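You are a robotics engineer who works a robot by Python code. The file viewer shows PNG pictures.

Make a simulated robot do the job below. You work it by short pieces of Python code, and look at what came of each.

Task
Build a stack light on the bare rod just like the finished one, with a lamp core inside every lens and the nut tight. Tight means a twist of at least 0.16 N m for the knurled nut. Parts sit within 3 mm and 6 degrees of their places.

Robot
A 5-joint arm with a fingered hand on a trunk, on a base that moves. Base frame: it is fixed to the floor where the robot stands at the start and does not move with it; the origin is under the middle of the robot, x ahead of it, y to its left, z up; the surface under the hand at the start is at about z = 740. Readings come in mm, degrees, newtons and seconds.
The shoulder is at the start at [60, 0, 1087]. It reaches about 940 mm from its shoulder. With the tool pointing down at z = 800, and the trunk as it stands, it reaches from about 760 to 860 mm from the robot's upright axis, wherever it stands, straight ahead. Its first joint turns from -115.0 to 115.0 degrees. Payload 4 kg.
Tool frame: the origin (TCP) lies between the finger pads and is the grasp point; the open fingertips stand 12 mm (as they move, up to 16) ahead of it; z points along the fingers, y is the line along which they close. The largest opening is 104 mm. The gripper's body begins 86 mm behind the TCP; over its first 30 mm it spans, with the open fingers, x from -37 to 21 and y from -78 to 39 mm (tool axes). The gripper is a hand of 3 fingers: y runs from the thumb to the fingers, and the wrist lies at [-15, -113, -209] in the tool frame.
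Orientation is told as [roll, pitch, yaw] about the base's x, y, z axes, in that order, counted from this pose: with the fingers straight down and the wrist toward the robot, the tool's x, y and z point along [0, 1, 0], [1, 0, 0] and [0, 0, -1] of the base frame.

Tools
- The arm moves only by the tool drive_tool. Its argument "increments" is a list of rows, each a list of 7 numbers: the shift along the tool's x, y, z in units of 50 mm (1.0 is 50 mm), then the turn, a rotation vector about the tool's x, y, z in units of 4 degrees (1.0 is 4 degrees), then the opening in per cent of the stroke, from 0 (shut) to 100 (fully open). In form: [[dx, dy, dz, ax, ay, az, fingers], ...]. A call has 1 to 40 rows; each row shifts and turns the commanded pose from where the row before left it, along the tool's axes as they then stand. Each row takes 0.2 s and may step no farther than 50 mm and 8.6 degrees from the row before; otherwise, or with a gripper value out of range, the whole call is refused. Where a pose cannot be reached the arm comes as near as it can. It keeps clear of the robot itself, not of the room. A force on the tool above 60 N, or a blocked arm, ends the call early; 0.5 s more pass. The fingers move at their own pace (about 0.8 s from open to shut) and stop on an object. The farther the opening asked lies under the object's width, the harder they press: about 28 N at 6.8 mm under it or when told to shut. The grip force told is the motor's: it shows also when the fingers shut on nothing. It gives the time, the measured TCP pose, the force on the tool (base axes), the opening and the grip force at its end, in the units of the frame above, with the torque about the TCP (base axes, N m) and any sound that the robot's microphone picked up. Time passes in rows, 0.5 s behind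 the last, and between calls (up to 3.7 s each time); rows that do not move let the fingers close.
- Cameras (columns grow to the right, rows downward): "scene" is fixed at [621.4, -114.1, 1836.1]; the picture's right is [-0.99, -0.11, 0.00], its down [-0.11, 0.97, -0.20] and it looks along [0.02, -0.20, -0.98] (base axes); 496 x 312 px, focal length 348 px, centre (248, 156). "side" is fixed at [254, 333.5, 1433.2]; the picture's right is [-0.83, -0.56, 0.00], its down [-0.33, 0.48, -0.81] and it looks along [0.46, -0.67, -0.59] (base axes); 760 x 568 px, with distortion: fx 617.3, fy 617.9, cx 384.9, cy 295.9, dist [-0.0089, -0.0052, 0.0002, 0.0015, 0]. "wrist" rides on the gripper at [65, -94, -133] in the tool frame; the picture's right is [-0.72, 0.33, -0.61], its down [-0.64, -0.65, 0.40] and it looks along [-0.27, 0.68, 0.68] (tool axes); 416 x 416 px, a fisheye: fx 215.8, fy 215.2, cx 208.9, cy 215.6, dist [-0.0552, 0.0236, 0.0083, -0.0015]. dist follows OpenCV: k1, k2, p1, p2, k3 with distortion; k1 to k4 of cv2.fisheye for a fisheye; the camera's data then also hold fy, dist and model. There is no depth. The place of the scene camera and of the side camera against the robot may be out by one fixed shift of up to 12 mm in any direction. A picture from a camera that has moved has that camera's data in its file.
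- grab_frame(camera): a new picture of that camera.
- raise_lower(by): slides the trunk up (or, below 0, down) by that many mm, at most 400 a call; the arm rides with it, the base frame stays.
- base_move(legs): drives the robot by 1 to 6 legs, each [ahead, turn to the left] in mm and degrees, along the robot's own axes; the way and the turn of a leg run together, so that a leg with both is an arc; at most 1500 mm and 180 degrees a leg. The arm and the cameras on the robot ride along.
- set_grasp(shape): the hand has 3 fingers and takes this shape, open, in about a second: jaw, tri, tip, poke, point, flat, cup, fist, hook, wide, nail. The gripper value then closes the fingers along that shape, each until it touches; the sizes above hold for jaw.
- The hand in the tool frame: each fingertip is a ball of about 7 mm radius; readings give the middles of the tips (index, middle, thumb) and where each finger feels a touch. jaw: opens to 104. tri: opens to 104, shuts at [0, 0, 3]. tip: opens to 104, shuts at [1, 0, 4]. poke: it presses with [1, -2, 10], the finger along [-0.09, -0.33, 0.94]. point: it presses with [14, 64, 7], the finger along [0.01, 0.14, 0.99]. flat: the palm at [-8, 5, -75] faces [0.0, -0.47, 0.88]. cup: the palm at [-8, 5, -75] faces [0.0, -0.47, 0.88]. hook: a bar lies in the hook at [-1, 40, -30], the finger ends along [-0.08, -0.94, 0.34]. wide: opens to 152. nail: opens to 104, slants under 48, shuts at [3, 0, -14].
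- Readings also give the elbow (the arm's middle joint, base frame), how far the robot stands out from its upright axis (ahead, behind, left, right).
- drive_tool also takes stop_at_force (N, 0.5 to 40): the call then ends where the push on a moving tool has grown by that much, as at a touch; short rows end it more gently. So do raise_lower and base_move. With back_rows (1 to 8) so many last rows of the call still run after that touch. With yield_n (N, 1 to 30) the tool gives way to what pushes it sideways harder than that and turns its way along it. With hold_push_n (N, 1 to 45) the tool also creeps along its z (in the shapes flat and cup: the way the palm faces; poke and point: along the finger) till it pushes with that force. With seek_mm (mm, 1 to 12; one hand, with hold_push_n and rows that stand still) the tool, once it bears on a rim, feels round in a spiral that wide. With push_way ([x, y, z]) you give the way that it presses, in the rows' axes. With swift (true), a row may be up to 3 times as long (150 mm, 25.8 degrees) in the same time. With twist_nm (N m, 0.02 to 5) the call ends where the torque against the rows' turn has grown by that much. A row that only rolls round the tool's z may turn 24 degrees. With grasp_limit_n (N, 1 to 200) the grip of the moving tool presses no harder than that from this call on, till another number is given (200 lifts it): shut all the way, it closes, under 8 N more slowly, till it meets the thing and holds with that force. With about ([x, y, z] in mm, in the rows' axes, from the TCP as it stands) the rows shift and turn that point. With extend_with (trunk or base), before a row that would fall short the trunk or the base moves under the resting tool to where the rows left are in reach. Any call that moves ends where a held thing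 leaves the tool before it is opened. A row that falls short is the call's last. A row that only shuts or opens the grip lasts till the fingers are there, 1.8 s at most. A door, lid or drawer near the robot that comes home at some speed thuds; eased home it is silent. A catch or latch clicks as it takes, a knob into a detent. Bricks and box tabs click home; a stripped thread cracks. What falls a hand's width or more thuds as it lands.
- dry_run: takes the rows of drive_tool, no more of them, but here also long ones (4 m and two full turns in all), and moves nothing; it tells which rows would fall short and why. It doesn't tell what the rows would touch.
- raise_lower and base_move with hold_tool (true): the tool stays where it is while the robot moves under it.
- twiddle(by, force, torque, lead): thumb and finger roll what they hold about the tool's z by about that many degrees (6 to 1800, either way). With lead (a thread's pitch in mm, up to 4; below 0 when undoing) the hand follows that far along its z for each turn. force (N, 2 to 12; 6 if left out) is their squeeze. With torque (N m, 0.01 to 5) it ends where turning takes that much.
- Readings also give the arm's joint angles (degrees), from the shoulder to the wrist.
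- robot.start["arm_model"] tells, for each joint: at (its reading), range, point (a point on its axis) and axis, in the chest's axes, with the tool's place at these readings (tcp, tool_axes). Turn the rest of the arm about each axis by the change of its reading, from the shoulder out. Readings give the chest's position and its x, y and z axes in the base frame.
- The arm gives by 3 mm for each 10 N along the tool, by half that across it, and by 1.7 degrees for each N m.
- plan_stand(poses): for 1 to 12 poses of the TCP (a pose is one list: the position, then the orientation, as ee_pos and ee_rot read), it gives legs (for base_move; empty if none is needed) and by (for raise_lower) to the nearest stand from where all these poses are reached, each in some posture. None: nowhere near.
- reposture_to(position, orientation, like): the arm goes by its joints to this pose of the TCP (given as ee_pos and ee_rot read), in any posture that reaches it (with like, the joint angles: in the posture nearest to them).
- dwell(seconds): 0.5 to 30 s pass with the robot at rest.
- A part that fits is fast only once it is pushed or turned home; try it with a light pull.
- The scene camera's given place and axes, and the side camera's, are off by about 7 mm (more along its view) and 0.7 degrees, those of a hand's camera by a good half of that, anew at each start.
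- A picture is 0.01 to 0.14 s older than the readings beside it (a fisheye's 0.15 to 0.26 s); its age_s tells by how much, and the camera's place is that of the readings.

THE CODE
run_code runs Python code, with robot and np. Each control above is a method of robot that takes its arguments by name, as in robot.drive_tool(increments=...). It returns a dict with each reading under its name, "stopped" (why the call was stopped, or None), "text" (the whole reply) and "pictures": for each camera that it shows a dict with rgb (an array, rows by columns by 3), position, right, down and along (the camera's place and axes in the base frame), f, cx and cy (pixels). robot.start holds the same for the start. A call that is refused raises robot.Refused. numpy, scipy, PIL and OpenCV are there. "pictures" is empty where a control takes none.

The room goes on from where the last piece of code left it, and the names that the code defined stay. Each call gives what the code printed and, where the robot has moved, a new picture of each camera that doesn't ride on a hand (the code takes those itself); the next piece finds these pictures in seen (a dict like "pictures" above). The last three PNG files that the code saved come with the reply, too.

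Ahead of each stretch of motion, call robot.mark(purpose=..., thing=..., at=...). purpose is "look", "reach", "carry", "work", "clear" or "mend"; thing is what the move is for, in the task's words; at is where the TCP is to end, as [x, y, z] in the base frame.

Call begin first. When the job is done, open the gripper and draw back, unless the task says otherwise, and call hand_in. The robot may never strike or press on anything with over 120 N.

Request:
begin()

```text
The code runs in /workdir/runs/start0.
t: 0.0
ee_pos: [683.0, 12.6, 1203.3]
ee_rot: [-0.2, -0.1, 0.0]
force: [-0.3, 0.0, 0.2]
torque: [-0.03, 0.01, -0.02]
opening: 103.7
finger_force: 0.1
shape: jaw
fingertips: [[6.2, 58.1, 3.2], [-10.9, 58.6, 4.3], [0.0, -59.2, 2.3]]
joint angles: [0.3, 20.5, 0.0, 72.2, 0.0, 50.2, -0.3]
elbow: [213.6, -3.1, 1389.1]
trunk travel left (down, up): [-600.0, 390.0]
robot x, y, heading: [-0.8, -0.0, 0.4]
stands out: [759.0, 286.0, 326.0, 326.0]
chest position: [-0.2, -0.1, 1087.0]
chest axes: [[1.0, 0.0, 0.0], [0.0, 1.0, -0.0001], [0.0, 0.0001, 1.0]]
at 0 s; pictures: scene, side
```

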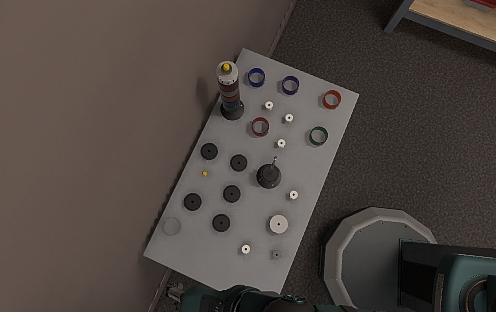

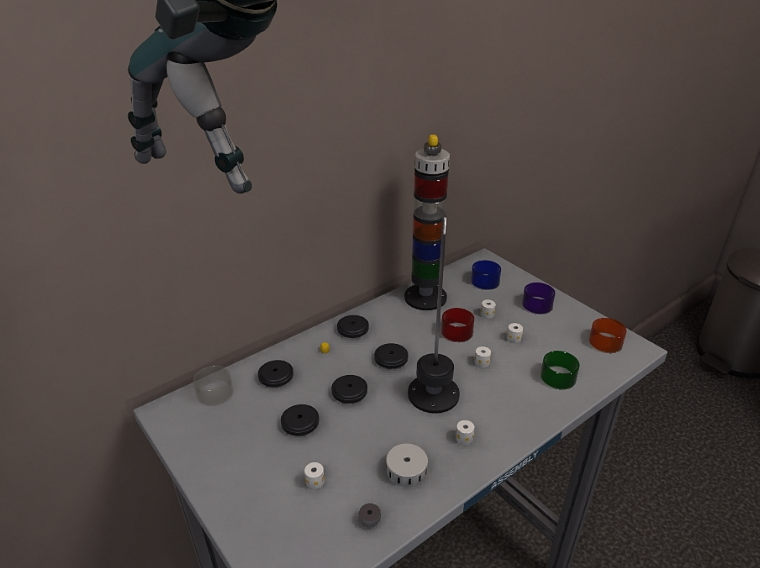

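```python
import numpy as np, cv2, json
from PIL import Image
print(robot.start.keys())
for k,v in robot.start.items():
    if k not in('pictures','text'): print(k,v)
for c,p in robot.start['pictures'].items():
    print(c,{k:v for k,v in p.items() if k!='rgb'})
def crop(img,box,s,name):
    x0,y0,x1,y1=box
    im=cv2.resize(img[y0:y1,x0:x1],None,fx=s,fy=s,interpolation=cv2.INTER_CUBIC)
    Image.fromarray(im).save(name)
def avg(cam,n=8):
    ps=[robot.grab_frame(camera=cam) for i in range(n)]
    ps=[p['pictures'][cam] for p in ps]
    q=dict(ps[-1]); q['rgb']=np.mean([p['rgb'].astype(float) for p in ps],0).round().astype(np.uint8)
    return q
S0=avg('side');C0=avg('scene');W0=avg('wrist',3)
print({k:v for k,v in W0.items() if k!='rgb'})
def gam(im,g=0.7): return (255*(im/255.)**g).astype(np.uint8)
crop(gam(S0['rgb']),(380,120,520,430),4,'a.png')
crop(gam(C0['rgb']),(130,35,380,305),4,'b.png')
crop(gam(W0['rgb']),(0,0,416,416),2,'c.png')
```

```text
dict_keys(['stopped', 'text', 't', 'ee_pos', 'ee_rot', 'force', 'torque', 'opening', 'finger_force', 'shape', 'fingertips', 'joint angles', 'elbow', 'trunk travel left (down, up)', 'robot x, y, heading', 'stands out', 'chest position', 'chest axes', 'pictures', 'arm_model'])
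stopped None
t 0.0
ee_pos [683.0, 12.6, 1203.3]
ee_rot [-0.2, -0.1, 0.0]
force [-0.3, 0.0, 0.2]
torque [-0.03, 0.01, -0.02]
opening 103.7
finger_force 0.1
shape jaw
fingertips [[6.2, 58.1, 3.2], [-10.9, 58.6, 4.3], [0.0, -59.2, 2.3]]
joint angles [0.3, 20.5, 0.0, 72.2, 0.0, 50.2, -0.3]
elbow [213.6, -3.1, 1389.1]
trunk travel left (down, up) [-600.0, 390.0]
robot x, y, heading [-0.8, -0.0, 0.4]
stands out [759.0, 286.0, 326.0, 326.0]
chest position [-0.2, -0.1, 1087.0]
chest axes [[1.0, 0.0, 0.0], [0.0, 1.0, -0.0001], [0.0, 0.0001, 1.0]]
arm_model {'at': [0.33, 20.5, 0.0, 72.24, 0.0, 50.25, -0.27], 'range': [[-112.0, 112.0], [-18.0, 155.0], [0.0, 0.0], [2.0, 147.0], [0.0, 0.0], [-115.0, 115.0], [-172.0, 172.0]], 'point': [[60.0, -0.1, -99.9], [60.0, -0.1, 0.1], [95.6, -0.3, 95.4], [213.8, -1.0, 304.9], [328.9, -1.6, 336.8], [569.8, -3.0, 325.2], [611.9, -3.3, 269.3]], 'axis': [[0.0, 0.0001, -1.0], [0.0057, 1.0, 0.0001], [0.0, 0.0, 0.0], [0.0057, 1.0, 0.0001], [0.0, 0.0, 0.0], [0.0057, 1.0, 0.0001], [0.602, -0.0034, -0.7985]], 'slides': [False, False, False, False, False, False, False], 'tcp': [683.3, 11.3, 116.0], 'tool_axes': [[0.002, 1.0, -0.0027], [1.0, -0.002, 0.0002], [0.0002, -0.0027, -1.0]]}
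scene {'position': array([ 621.4, -114.1, 1836.1]), 'right': array([-0.994 , -0.1093,  0.    ]), 'down': array([-0.107 ,  0.9735, -0.2022]), 'along': array([ 0.0221, -0.201 , -0.9794]), 'f': 347.9, 'cx': 248.0, 'cy': 156.0, 'age_s': 0.02}
wrist {'position': array([ 589.7,   77.5, 1335.2]), 'right': array([ 0.3227, -0.7185,  0.6161]), 'down': array([-0.6547, -0.6395, -0.4029]), 'along': array([ 0.6835, -0.2733, -0.6768]), 'f': 215.8, 'cx': 208.9, 'cy': 215.6, 'fy': 215.2, 'dist': array([-0.0552,  0.0236,  0.0083, -0.0015]), 'model': 'fisheye', 'age_s': 0.19}
side {'position': array([ 254. ,  333.5, 1433.2]), 'right': array([-0.8267, -0.5626,  0.    ]), 'down': array([-0.3299,  0.4848, -0.81  ]), 'along': array([ 0.4557, -0.6696, -0.5865]), 'f': 617.3, 'cx': 384.9, 'cy': 295.9, 'fy': 617.9, 'dist': array([-0.0089, -0.0052,  0.0002,  0.0015,  0.    ]), 'model': 'radial', 'age_s': 0.025}
{'position': array([ 589.7,   77.5, 1335.2]), 'right': array([ 0.3227, -0.7185,  0.6161]), 'down': array([-0.6547, -0.6395, -0.4029]), 'along': array([ 0.6835, -0.2733, -0.6768]), 'f': 215.8, 'cx': 208.9, 'cy': 215.6, 'fy': 215.2, 'dist': array([-0.0552,  0.0236,  0.0083, -0.0015]), 'model': 'fisheye', 'age_s': 0.19}
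at 0 s; pictures: a.png, b.png, c.png
```

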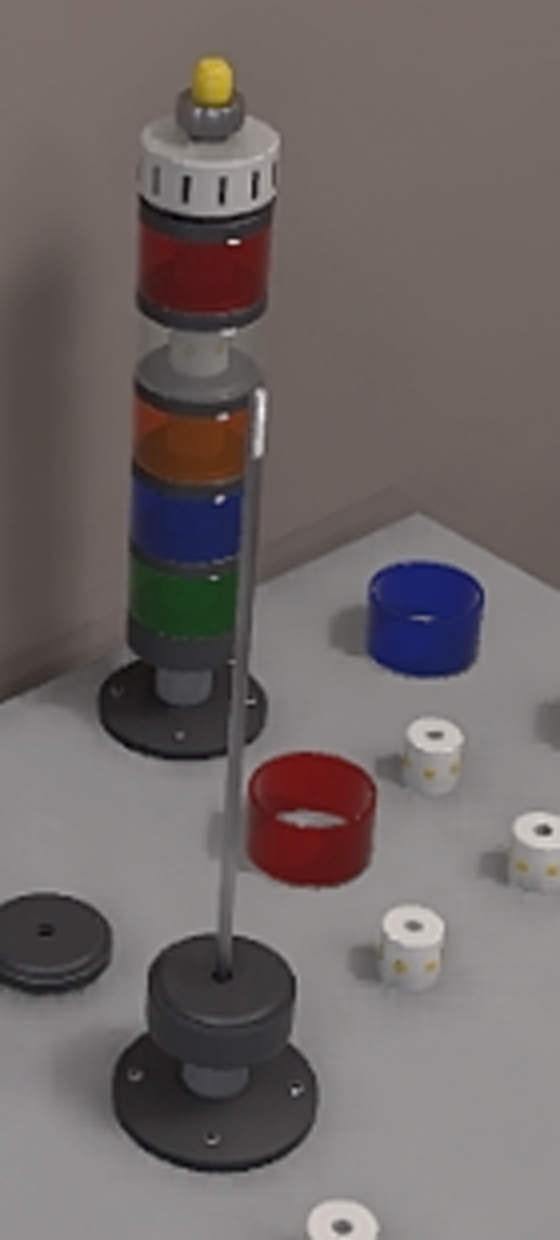

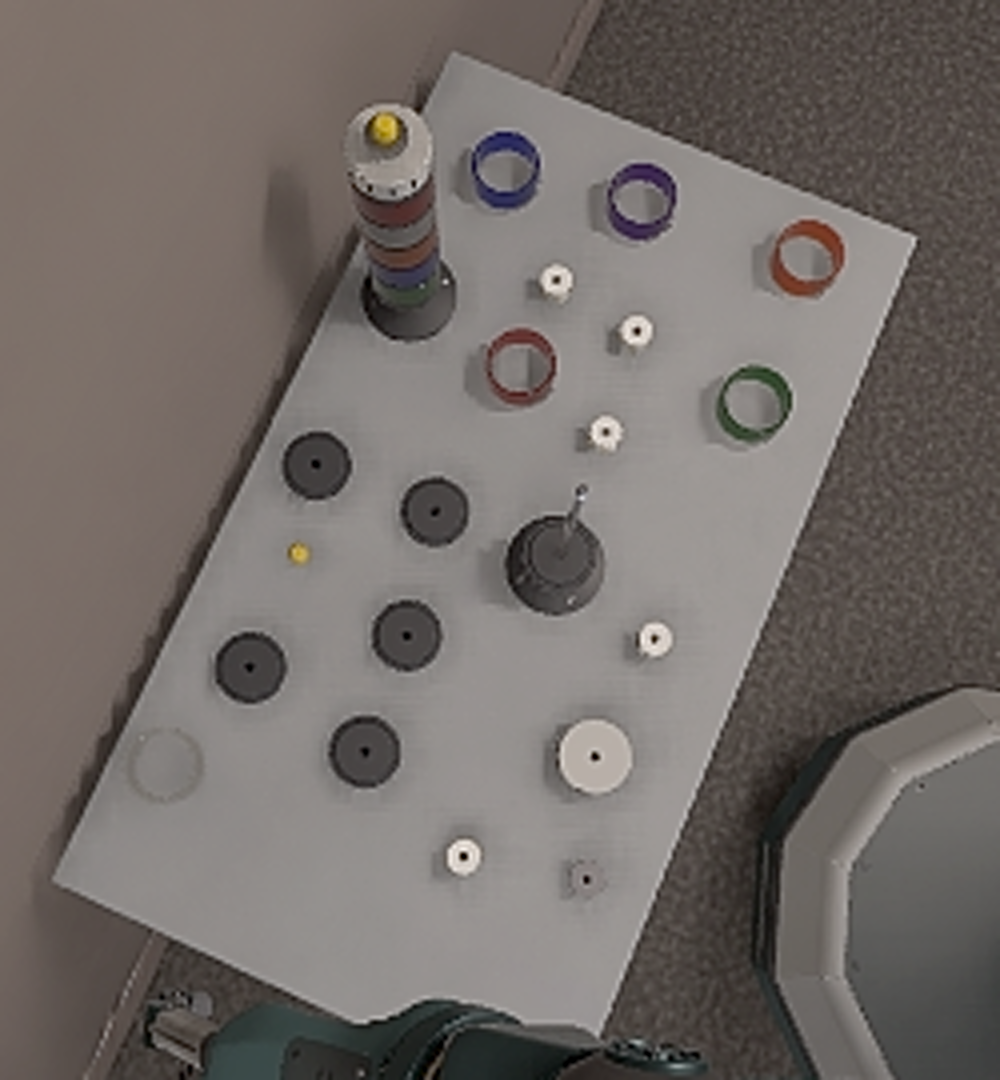

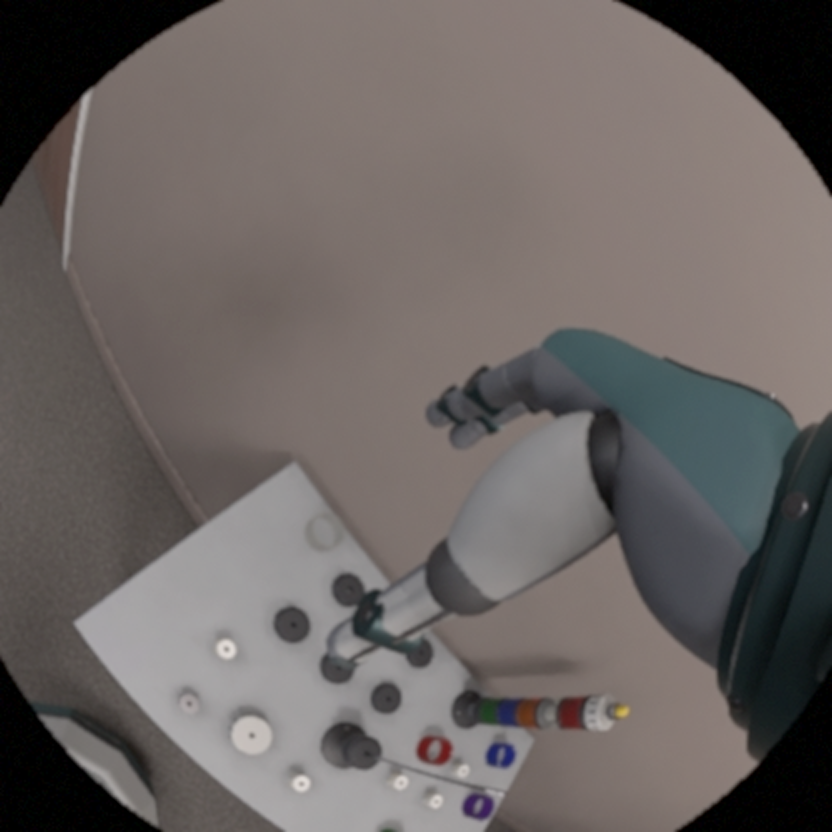

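```python
S0=avg('side',24);C0=avg('scene',24)
crop(gam(S0['rgb']),(395,125,465,315),7,'a.png')
crop(gam(S0['rgb']),(180,300,480,540),5,'b.png')
crop(gam(S0['rgb']),(400,200,640,420),6,'c.png')
```

```text
at 0 s; pictures: a.png, b.png, c.png
```

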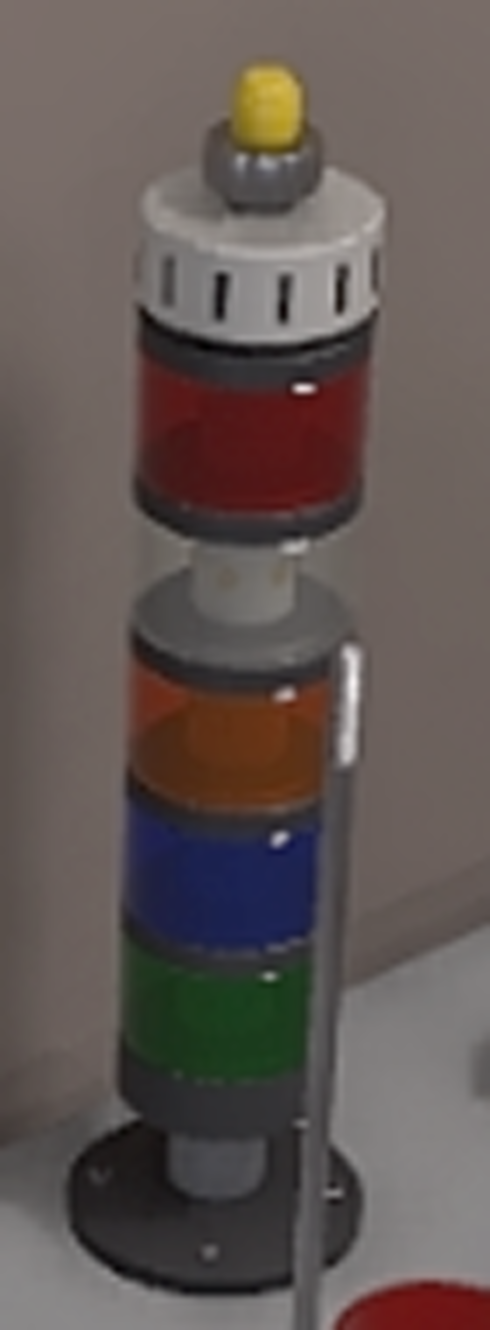

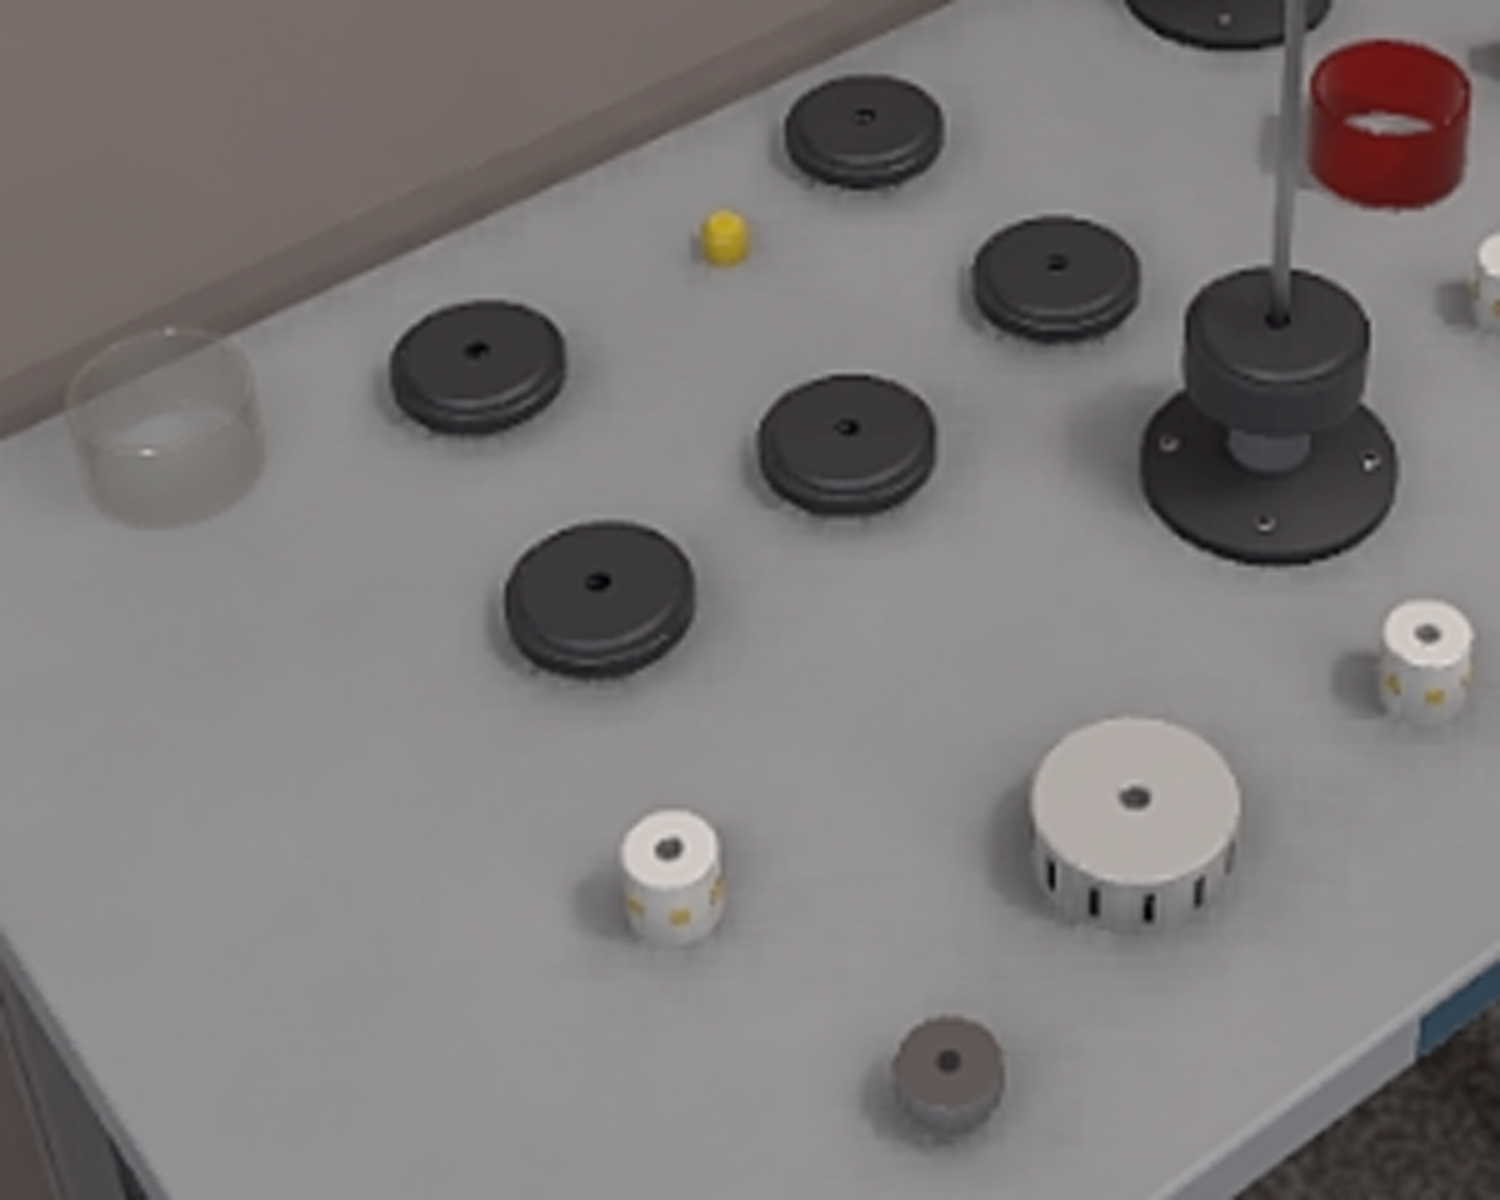

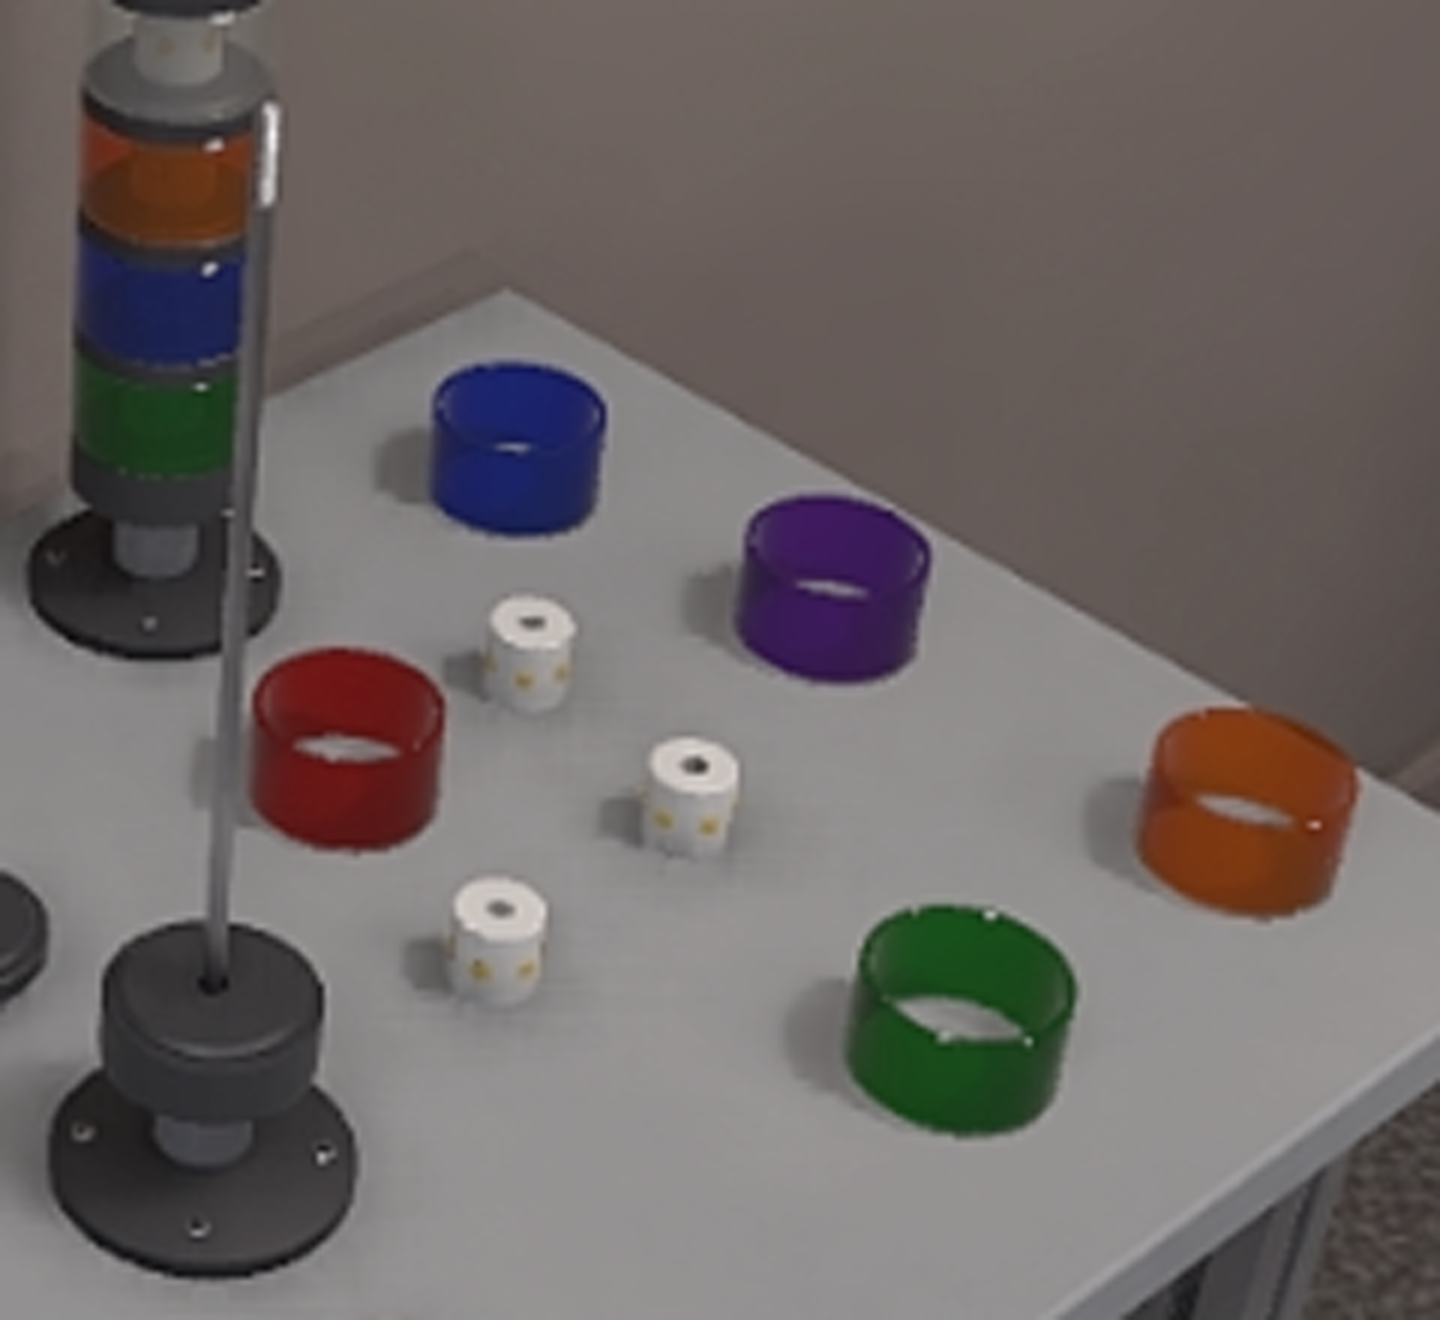

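```python
from scipy.spatial.transform import Rotation as Ro
from scipy.optimize import least_squares
def camR(c):
    R=np.array([c['right'],c['down'],c['along']],float)
    u,s,vt=np.linalg.svd(R); return u@vt
def proj(c,P):
    P=np.atleast_2d(np.array(P,float)); X=(P-c['position'])@camR(c).T
    fx=c['f'];fy=c.get('fy',fx); m=c.get('model')
    if m=='fisheye':
        r=np.hypot(X[:,0],X[:,1]); th=np.arctan2(r,X[:,2]); k=c['dist']
        td=th*(1+k[0]*th**2+k[1]*th**4+k[2]*th**6+k[3]*th**8)
        x=X[:,0]/np.maximum(r,1e-9)*td;y=X[:,1]/np.maximum(r,1e-9)*td
    else:
        x=X[:,0]/X[:,2];y=X[:,1]/X[:,2]
        if m=='radial':
            k1,k2,p1,p2,k3=c['dist'];r2=x*x+y*y;d=1+k1*r2+k2*r2**2+k3*r2**3
            x,y=x*d+2*p1*x*y+p2*(r2+2*x*x), y*d+p1*(r2+2*y*y)+2*p2*x*y
    return np.stack([fx*x+c['cx'],fy*y+c['cy']],1)
def ray(c,uv):
    fx=c['f'];fy=c.get('fy',fx); m=c.get('model')
    x=(uv[0]-c['cx'])/fx;y=(uv[1]-c['cy'])/fy
    if m=='fisheye':
        td=np.hypot(x,y);th=td;k=c['dist']
        for i in range(30): th=td/(1+k[0]*th**2+k[1]*th**4+k[2]*th**6+k[3]*th**8)
        d=np.array([x/td*np.sin(th),y/td*np.sin(th),np.cos(th)])
    else:
        if m=='radial':
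            k1,k2,p1,p2,k3=c['dist'];x0,y0=x,y
            for i in range(20):
                r2=x*x+y*y;d=1+k1*r2+k2*r2**2+k3*r2**3
                x,y=(x0-2*p1*x*y-p2*(r2+2*x*x))/d,(y0-p1*(r2+2*y*y)-2*p2*x*y)/d
        d=np.array([x,y,1.]);d/=np.linalg.norm(d)
    return camR(c).T@d
def tri(obs):
    A=np.zeros((3,3));b=np.zeros(3)
    for c,uv in obs:
        d=ray(c,uv);M=np.eye(3)-np.outer(d,d);A+=M;b+=M@c['position']
    P=np.linalg.solve(A,b)
    return P,[ (proj(c,P)[0]-uv).round(1) for c,uv in obs]
def onz(c,uv,z):
    d=ray(c,uv);return c['position']+d*(z-c['position'][2])/d[2]
def uc(p,o,s): return np.array([o[0]+(p[0]+.5)/s-.5,o[1]+(p[1]+.5)/s-.5])
sb=lambda *p:uc(p,(180,300),5); sc_=lambda *p:uc(p,(400,200),6); cb=lambda *p:uc(p,(130,35),4); sa=lambda *p:uc(p,(395,125),7); wc=lambda *p:uc(p,(0,0),2)
OB={
'd1':(sb(864,117),cb(316,464)),'d2':(sb(1057,263),cb(435,511)),'d3':(sb(847,427),cb(407,635)),'d4':(sb(477,350),cb(249,666)),'d5':(sb(598,581),cb(365,751)),
'c1':(sb(668,848),cb(463,856)),'c2':(sb(1428,633),cb(654,638)),'c3':(sc_(500,908),cb(605,431)),'c4':(sc_(695,765),cb(637,331)),'c5':(sc_(532,622),cb(556,279)),
'buz':(sb(1135,797),cb(594,756)),'nut':(sb(948,1060),cb(586,879)),'cap':(sb(725,222),cb(299,552)),
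'rodtop':(sc_(270,105),cb(583,489)),'rodbase':(sc_(213,984),cb(560,549)),
'red':(sc_(349,703),cb(521,363)),'blue':(sc_(520,408),cb(506,165)),'purple':(sc_(838,545),cb(643,197)),'orange':(sc_(1255,768),cb(810,255)),'green':(sc_(968,973),cb(757,400)),'clear':(sb(160,390),cb(163,763)),
'captop':(sa(268,78),cb(384,124)),
'cornerA':(sc_(508,289),cb(454,52)),'cornerB':(np.array([134.5,409.5]),cb(53,880)),'cornerC':(np.array([666,353.]),cb(917,239)),
}
for k,(a,b) in OB.items():
    P,e=tri([(S0,a),(C0,b)]);print(k,P.round(1),e)
```

```text
d1 [ 773.9 -335.8  762.7] [array([ 2. , -0.1]), array([-0.9,  0.6])]
d2 [ 675.7 -309.   762.9] [array([ 1.7, -0.2]), array([-0.8,  0.5])]
d3 [ 686.5 -209.6  762.3] [array([ 2.3, -0.2]), array([-1. ,  0.6])]
d4 [ 804.8 -172.1  761.5] [array([ 2.8, -0.1]), array([-1.2,  0.9])]
d5 [ 708.2 -118.3  761.5] [array([ 3. , -0.2]), array([-1.2,  0.8])]
c1 [625.5 -50.6 769.7] [array([ 3. , -0.2]), array([-1.1,  0.8])]
c2 [ 496.7 -228.6  770.1] [array([ 1.2, -0.1]), array([-0.5,  0.3])]
c3 [ 548.9 -386.2  772.2] [array([ 1.1, -0.1]), array([-0.5,  0.3])]
c4 [ 530.7 -470.6  773.9] [array([ 0.9, -0.1]), array([-0.4,  0.2])]
c5 [ 599.5 -506.9  773.5] [array([ 1.1, -0.1]), array([-0.5,  0.3])]
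buz [ 534.5 -134.9  767.7] [array([ 1.8, -0.2]), array([-0.7,  0.4])]
nut [531.7 -44.4 760.1] [array([ 2.3, -0.2]), array([-0.8,  0.5])]
cap [ 778.1 -264.3  763. ] [array([ 2.4, -0.1]), array([-1.1,  0.7])]
rodtop [ 577.7 -277.9 1058. ] [array([ 1. , -0.1]), array([-0.5,  0.3])]
rodbase [ 577.8 -282.   808. ] [array([ 2.2, -0.2]), array([-1. ,  0.5])]
red [ 620.5 -431.1  782.4] [array([ 1.2, -0.1]), array([-0.6,  0.3])]
blue [ 649.4 -595.9  783.1] [array([ 0.9, -0.1]), array([-0.5,  0.3])]
purple [ 536.  -580.8  783.6] [array([ 0.5, -0.1]), array([-0.3,  0.1])]
orange [ 398.1 -547.2  781.7] [array([ 0.2, -0. ]), array([-0.1,  0. ])]
green [ 432.6 -422.6  780.4] [array([ 0.7, -0.1]), array([-0.3,  0.1])]
clear [856.3 -91.5 779.6] [array([ 4.1, -0.1]), array([-1.7,  1.3])]
captop [ 717.1 -483.9 1067.2] [array([ 1. , -0.1]), array([-0.6,  0.3])]
cornerA [ 705.6 -707.1  752.1] [array([ 1.3, -0.2]), array([-0.7,  0.4])]
cornerB [931.5   3.1 747.4] [array([ 3.5, -0.1]), array([-1.3,  1.2])]
cornerC [ 303.6 -585.9  744. ] [array([ 0.9, -0.1]), array([-0.4,  0.2])]
at 0 s; pictures: none, as the robot has not moved
```

```python
AM=robot.start['arm_model']
JI=[0,1,3,5,6]
q0=np.array(AM['at'])[JI]; PT=np.array(AM['point'])[JI]; AX=np.array(AM['axis'])[JI]; AX/=np.linalg.norm(AX,axis=1)[:,None]
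RG=np.array(AM['range'])[JI]
R_t0=np.array(AM['tool_axes']).T; u,s,vt=np.linalg.svd(R_t0);R_t0=u@vt; p_t0=np.array(AM['tcp'])
RB=np.array([[0,1,0],[1,0,0],[0,0,-1.]]).T
def rot2R(e): return Ro.from_euler('xyz',e,degrees=True).as_matrix()@RB
def R2rot(R): return Ro.from_matrix(R@RB.T).as_euler('xyz',degrees=True)
CH=np.array([0,0,1087.])
def fk(q,ch=None,full=False):
    ch=CH if ch is None else ch
    R=np.eye(3);t=np.zeros(3);pts=[]
    for i in range(5):
        pts.append(R@PT[i]+t+ch)
        Ri=Ro.from_rotvec(AX[i]*np.radians(q[i]-q0[i])).as_matrix()
        t=t+R@(PT[i]-Ri@PT[i]);R=R@Ri
    if full: return R@p_t0+t+ch,R@R_t0,pts
    return R@p_t0+t+ch,R@R_t0
def dvec(th,ph=0):
    th=np.radians(th);ph=np.radians(ph);return np.array([np.sin(th)*np.cos(ph),np.sin(ph),np.cos(th)*np.cos(ph)])
def ik(P,d,off=np.zeros(3),ch=None,qi=None):
    # point 'off' (tool frame) at P; tool-frame direction d points straight down
    if qi is None: qi=q0+np.array([-np.degrees(np.arctan2(P[1],P[0]-60)),15,10,0,0])
    def f(q):
        p,R=fk(q,ch);return np.r_[p+R@off-P,200*(R@d-[0,0,-1])]
    r=least_squares(f,np.clip(qi,RG[:,0]+.1,RG[:,1]-.1),bounds=(RG[:,0],RG[:,1]))
    p,R=fk(r.x,ch);return p,R,r.x,np.linalg.norm(r.fun)
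for th in(0,-20,-25,-30,-45,-60,-90,30,45):
    for z in(800,1080):
        p,R,q,e=ik(np.array([578,-282,z]),dvec(th));print(th,z,q.round(1),round(e,2),R2rot(R).round(1),'y az',np.degrees(np.arctan2(R[1,1],R[0,1])).round(1))
crop(gam(S0['rgb'],.55),(110,0,300,210),6,'a.png')
crop(gam(C0['rgb'],.55),(150,260,330,312),7,'b.png')
crop(gam(avg('wrist',12)['rgb']),(20,220,330,416),5,'c.png')
p=np.array(robot.start['ee_pos']);R=rot2R(robot.start['ee_rot'])
print(proj(S0,p+np.array(robot.start['fingertips'])@R.T),proj(C0,p+np.array(robot.start['fingertips'])@R.T),proj(W0,p+np.array(robot.start['fingertips'])@R.T))
print(R.T@(W0['position']-p),camR(W0)@R)
```

```text
0 800 [ 30.   45.4 104.9  -7.3  -0. ] 0.0 [  0.   0. -30.] y az -30.0
0 1080 [30.  17.4 96.7 28.9 -0. ] 0.0 [  0.   0. -30.] y az -30.0
-20 800 [ 31.6  45.5 109.8 -16.7  31.2] 0.0 [ 20.   0. -56.] y az -56.0
-20 1080 [ 31.6  14.3 103.9  20.3  31.2] 0.0 [ 20.   0. -56.] y az -56.0
-25 800 [ 31.8  45.9 111.6 -21.1  37.8] 0.0 [ 25.    0.  -61.1] y az -61.1
-25 1080 [ 31.8  13.3 106.8  16.3  37.8] 0.0 [ 25.    0.  -61.1] y az -61.1
-30 800 [ 32.   46.5 113.3 -26.1  43.8] 0.0 [ 30.   -0.  -65.6] y az -65.6
-30 1080 [ 32.   12.3 109.8  11.6  43.8] 0.0 [ 30.    0.  -65.6] y az -65.6
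-45 800 [ 32.3  50.2 117.4 -43.2  58.9] 0.0 [ 45.   -0.  -75.4] y az -75.4
-45 1080 [ 32.3  10.7 118.7  -5.   58.9] 0.0 [ 45.    0.  -75.4] y az -75.4
-60 800 [ 32.3  56.8 118.3 -61.6  70.8] 0.0 [ 60.   -0.  -81.2] y az -81.2
-60 1080 [ 32.3  12.1 126.1 -24.7  70.8] 0.0 [ 60.   -0.  -81.2] y az -81.2
-90 800 [ 32.   74.6 108.8 -93.4  90. ] 0.0 [ 90.   0. -85.] y az -85.0
-90 1080 [ 32.   25.7 131.4 -67.   90. ] 0.0 [ 90.  -0. -85.] y az -85.0
30 800 [ 27.2  45.4 110.9 -22.6 -43.8] 0.0 [-30.    0.    6.3] y az 6.3
30 1080 [ 27.2  13.6 105.4  14.8 -43.8] 0.0 [-30.    0.    6.3] y az 6.3
45 800 [ 26.4  47.7 115.8 -39.1 -59. ] 0.0 [-45.   -0.   16.8] y az 16.8
45 1080 [ 26.4  11.  114.2  -0.9 -59. ] 0.0 [-45.    0.   16.8] y az 16.8
[[141.27145536 161.20148312]
 [156.09635045 155.95022855]
 [236.52226756 189.73172618]] [[170.42220295 298.44117219]
 [171.78700126 287.87334994]
 [238.53560627 302.64807771]] [[216.93535983 208.2847864 ]
 [228.43119717 219.41354939]
 [172.28387942 322.23045971]]
[  64.43861997  -93.06964908 -132.28837695] [[-0.72067155  0.32379138 -0.61301849]
 [-0.63812933 -0.65541529  0.40400712]
 [-0.27096767  0.68234152  0.67895993]]
at 0 s; pictures: a.png, b.png, c.png
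```

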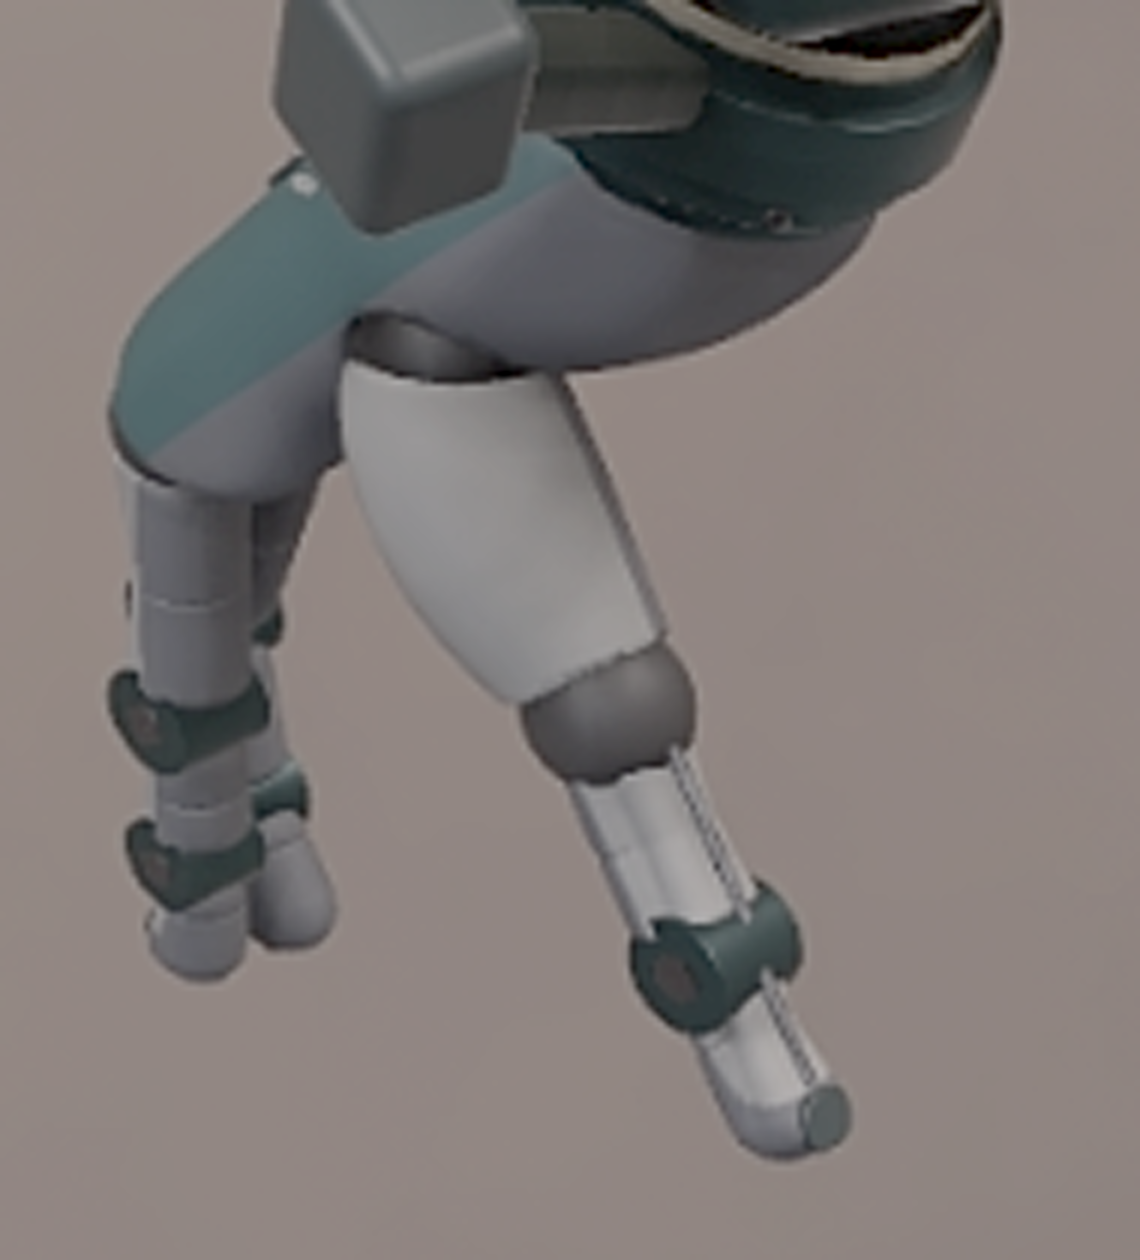

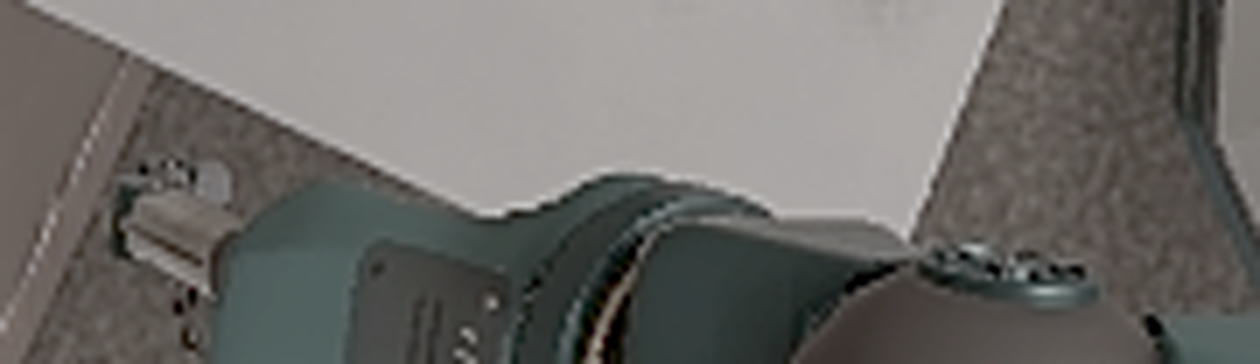

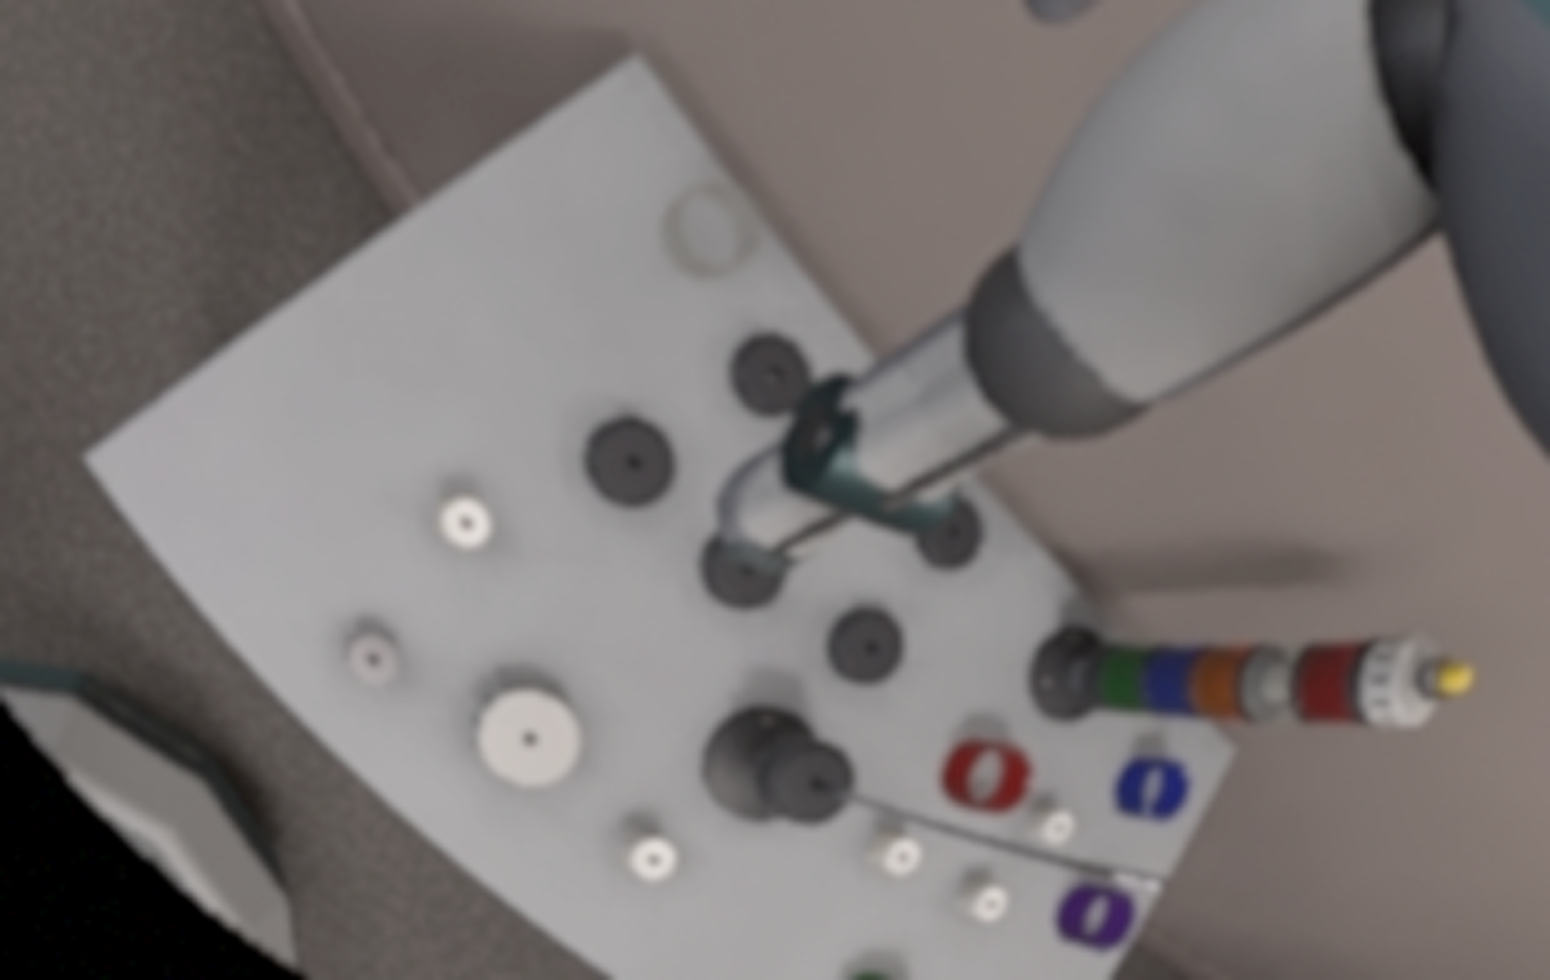

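```python
W0=avg('wrist',24)
w5=lambda *p:uc(p,(20,220),5); s6=lambda *p:uc(p,(110,0),6)
WOB={'d2':w5(869,646),'d4':w5(775,373),'d5':w5(633,461),'d3':w5(747,570),'d1':w5(952,533),'c1':w5(466,522),'c2':w5(654,859),'c3':w5(902,856),'c4':w5(989,903),'c5':w5(1058,827),'buz':w5(530,738),'nut':w5(373,659),'rodbase':w5(818,783),'rodtop':w5(1160,886),'captop':w5(1463,678),'cornerB':w5(638,52),'cornerA':w5(1236,747)}
def darkspot(img,uv,r=3.0):
    g=img.astype(float).mean(2); uv=np.array(uv,float)
    for it in range(6):
        s=8;n=int(r*s);xs=np.arange(-n,n+1)/s
        X,Y=np.meshgrid(xs,xs);v=cv2.remap(g.astype(np.float32),(X+uv[0]).astype(np.float32),(Y+uv[1]).astype(np.float32),cv2.INTER_CUBIC)
        rr=np.hypot(X,Y);bg=np.median(v[(rr>r*.8)&(rr<=r)]);w=np.clip(bg-v-0.3*(bg-v[rr<r].min()),0,None)*(rr<r)
        uv=uv+np.array([(w*X).sum(),(w*Y).sum()])/w.sum()
    return uv
holes=['d1','d2','d3','d4','d5','c1','c2','c3','c4','c5','buz','nut']
OBS=[] # (camera dict, name, uv, sigma)
S0['id']='side';C0['id']='scene';W0['id']='wrist';W0['ee']=(p.copy(),R.copy())
for k,(a,b) in OB.items():
    sg=0.25 if k in holes else 0.8
    if k in holes:
        a2=darkspot(S0['rgb'],a,4.);b2=darkspot(C0['rgb'],b,2.5);print(k,(a2-a).round(2),(b2-b).round(2));a,b=a2,b2
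    OBS+=[(S0,k,a,sg),(C0,k,b,sg)]
for k,a in WOB.items():
    sg=0.3 if k in holes else 1.0
    if k in holes and k not in('d1','d3'):
        a2=darkspot(W0['rgb'],a,2.5);print(k,(a2-a).round(2));a=a2
    OBS.append((W0,k,a,sg))
FIX=[] # (camera, world point, uv, sigma)
tips=p+np.array(robot.start['fingertips'])@R.T
for P,uv in zip(tips,[s6(200,935),s6(295,905),s6(785,1110)]): FIX.append((S0,P,uv,1.2))
for P,uv in zip(tips[:2],[wc(438,413),wc(463,435)]): FIX.append((W0,P,uv,1.0))
def adj(c,x):
    # x: 6 numbers, shift (mm) and turn (deg) in the camera's own axes
    Rc=camR(c);d=dict(c);d['position']=c['position']+Rc.T@x[:3]
    Rn=Ro.from_rotvec(np.radians(x[3:6])).as_matrix()@Rc;d['right'],d['down'],d['along']=Rn
    return d
names=list(OB.keys());P0={k:tri([(S0,OB[k][0]),(C0,OB[k][1])])[0] for k in names}
groups=[['d1','d2','d3','d4','d5'],['c1','c2','c3','c4','c5'],['red','blue','purple','orange','green','clear'],['cornerA','cornerB','cornerC']]
def BA():
    def un(x): return {'side':x[:6],'scene':x[6:12],'wrist':x[12:18]},x[18:20],{k:x[20+3*i:23+3*i] for i,k in enumerate(names)}
    def f(x):
        cal,_,P=un(x);r=[];cache={}
        def A(c):
            if id(c) not in cache: cache[id(c)]=adj(c,cal[c['id']])
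            return cache[id(c)]
        for c,k,uv,sg in OBS: r+=list((proj(A(c),P[k])[0]-uv)/sg)
        for c,Q,uv,sg in FIX: r+=list((proj(A(c),Q)[0]-uv)/sg)
        for k in('side','scene'): r+=list(cal[k][:3]/7)+list(cal[k][3:]/.5)
        r+=list(cal['wrist'][:3]/2.5)+list(cal['wrist'][3:]/.35)+list(x[18:20])
        for g in groups:
            z=np.array([P[k][2] for k in g]);r+=list((z-z.mean())/.1)
        r+=list((P['rodtop']-P['rodbase'])[:2]/.3)
        return np.array(r)
    x0=np.r_[np.zeros(20),np.concatenate([P0[k] for k in names])]
    r=least_squares(f,x0,loss='soft_l1');cal,_,P=un(r.x);return cal,P,r
CAL,PP,r=BA()
print({k:v.round(2) for k,v in CAL.items()},r.cost)
for k in names: print(k,PP[k].round(1),[(c['id'],(proj(adj(c,CAL[c['id']]),PP[k])[0]-uv).round(1)) for c,kk,uv,sg in OBS if kk==k])
for c,Q,uv,sg in FIX: print((proj(adj(c,CAL[c['id']]),Q)[0]-uv).round(1))
```

```text
d1 [ 0.38 -0.72] [-0.12 -0.1 ]
d2 [0.07 0.14] [0.01 0.06]
d3 [0.62 0.1 ] [-0.11  0.1 ]
d4 [-0.13 -0.13] [0.07 0.2 ]
d5 [0.28 0.16] [-0.07  0.08]
c1 [0.17 0.18] [ 0.05 -0.02]
c2 [-0.02  0.15] [0.04 0.12]
c3 [0.03 0.15] [0.13 0.17]
c4 [0.14 0.06] [-0.11 -0.03]
c5 [0.08 0.05] [-0.01  0.15]
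buz [0.11 0.17] [0.21 0.05]
nut [0.03 0.18] [0.08 0.08]
d2 [0.45 0.29]
d4 [ 0.42 -0.44]
d5 [0.19 0.19]
c1 [-0.02  0.15]
c2 [-0.11  0.15]
c3 [0.17 0.28]
c4 [-2.76 -5.04]
c5 [-3.26 -4.75]
buz [-0.08  0.12]
nut [ 0.02 -0.03]
{'side': array([-4.89,  2.55,  9.86,  0.02,  0.04,  0.02]), 'scene': array([-5.06, -1.4 , -6.01,  0.17,  0.36, -0.01]), 'wrist': array([-2.16,  0.6 ,  0.45,  0.31,  0.06,  0.16])} 62.07741906605293
d1 [ 784.9 -336.8  755.1] [('side', array([0. , 0.1])), ('scene', array([0.1, 0. ])), ('wrist', array([ 0.4, -0.2]))]
d2 [ 685.6 -308.8  755.1] [('side', array([ 0. , -0.1])), ('scene', array([ 0., -0.])), ('wrist', array([-0.2, -0.1]))]
d3 [ 695.8 -208.9  755.1] [('side', array([-0. ,  0.1])), ('scene', array([ 0.2, -0.1])), ('wrist', array([ 0.1, -0.2]))]
d4 [ 815.6 -170.5  755.1] [('side', array([ 0. , -0.1])), ('scene', array([-0.2,  0.1])), ('wrist', array([-0.4,  0.5]))]
d5 [ 717.9 -116.6  755.1] [('side', array([ 0., -0.])), ('scene', array([-0.1,  0. ])), ('wrist', array([-0.1,  0.1]))]
c1 [634.  -48.1 765.2] [('side', array([0.1, 0. ])), ('scene', array([-0.1,  0.1])), ('wrist', array([ 0.1, -0.1]))]
c2 [ 504.9 -226.6  765.2] [('side', array([-0.,  0.])), ('scene', array([ 0.2, -0.1])), ('wrist', array([-0.1, -0.4]))]
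c3 [ 557.7 -385.7  765.2] [('side', array([ 0.1, -0. ])), ('scene', array([-0., -0.])), ('wrist', array([-0.2, -0.5]))]
c4 [ 540.3 -471.9  765.1] [('side', array([-0.2,  0.1])), ('scene', array([ 0.1, -0. ])), ('wrist', array([2.9, 4.8]))]
c5 [ 609.3 -507.7  765.1] [('side', array([-0.1, -0. ])), ('scene', array([0. , 0.1])), ('wrist', array([3.1, 4.5]))]
buz [ 542.5 -132.4  763.7] [('side', array([ 0., -0.])), ('scene', array([-0., -0.])), ('wrist', array([-0.1, -0. ]))]
nut [539.7 -41.7 757.1] [('side', array([-0.1, -0. ])), ('scene', array([ 0. , -0.1])), ('wrist', array([-0.1,  0.1]))]
cap [ 789.3 -264.1  754.6] [('side', array([ 0.1, -0. ])), ('scene', array([-0.2,  0.1]))]
rodtop [ 586.2 -278.6 1050.4] [('side', array([ 0.2, -0.1])), ('scene', array([-0.2, -0.2])), ('wrist', array([-0.1, -0.8]))]
rodbase [ 586.2 -278.6  803.8] [('side', array([ 0.3, -0.1])), ('scene', array([-0.2,  0.9])), ('wrist', array([-0.4,  0.1]))]
red [ 630.6 -432.4  773.6] [('side', array([0., 0.])), ('scene', array([-0.1, -0. ]))]
blue [ 660.  -598.8  773.6] [('side', array([ 0. , -0.1])), ('scene', array([0. , 0.1]))]
purple [ 545.8 -584.1  773.6] [('side', array([-0.1,  0.2])), ('scene', array([ 0.1, -0.2]))]
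orange [ 406.8 -548.8  773.6] [('side', array([-0.1,  0.1])), ('scene', array([ 0.2, -0.2]))]
green [ 441.4 -422.4  773.6] [('side', array([0., 0.])), ('scene', array([-0., -0.]))]
clear [867.3 -88.9 773.6] [('side', array([ 0.3, -0.1])), ('scene', array([-0.5,  0.8]))]
captop [ 728.  -488.4 1057.6] [('side', array([ 0.3, -0.1])), ('scene', array([-0.1,  0.1])), ('wrist', array([-0.1, -0.4]))]
cornerA [ 718.7 -714.2  739.2] [('side', array([0.2, 0. ])), ('scene', array([-0.5, -0.1])), ('wrist', array([-0.8,  0.2]))]
cornerB [944.4   4.6 739.2] [('side', array([-0.3,  0. ])), ('scene', array([ 0. , -0.4])), ('wrist', array([-0.2,  1.1]))]
cornerC [ 312.9 -583.7  739.2] [('side', array([ 0.2, -0.4])), ('scene', array([-0.3,  0.6]))]
[-0.   0.4]
[-0.8  0.2]
[-0.3 -0.2]
[0.7 0.3]
[-0.4  0.5]
at 0 s; pictures: none, as the robot has not moved
```

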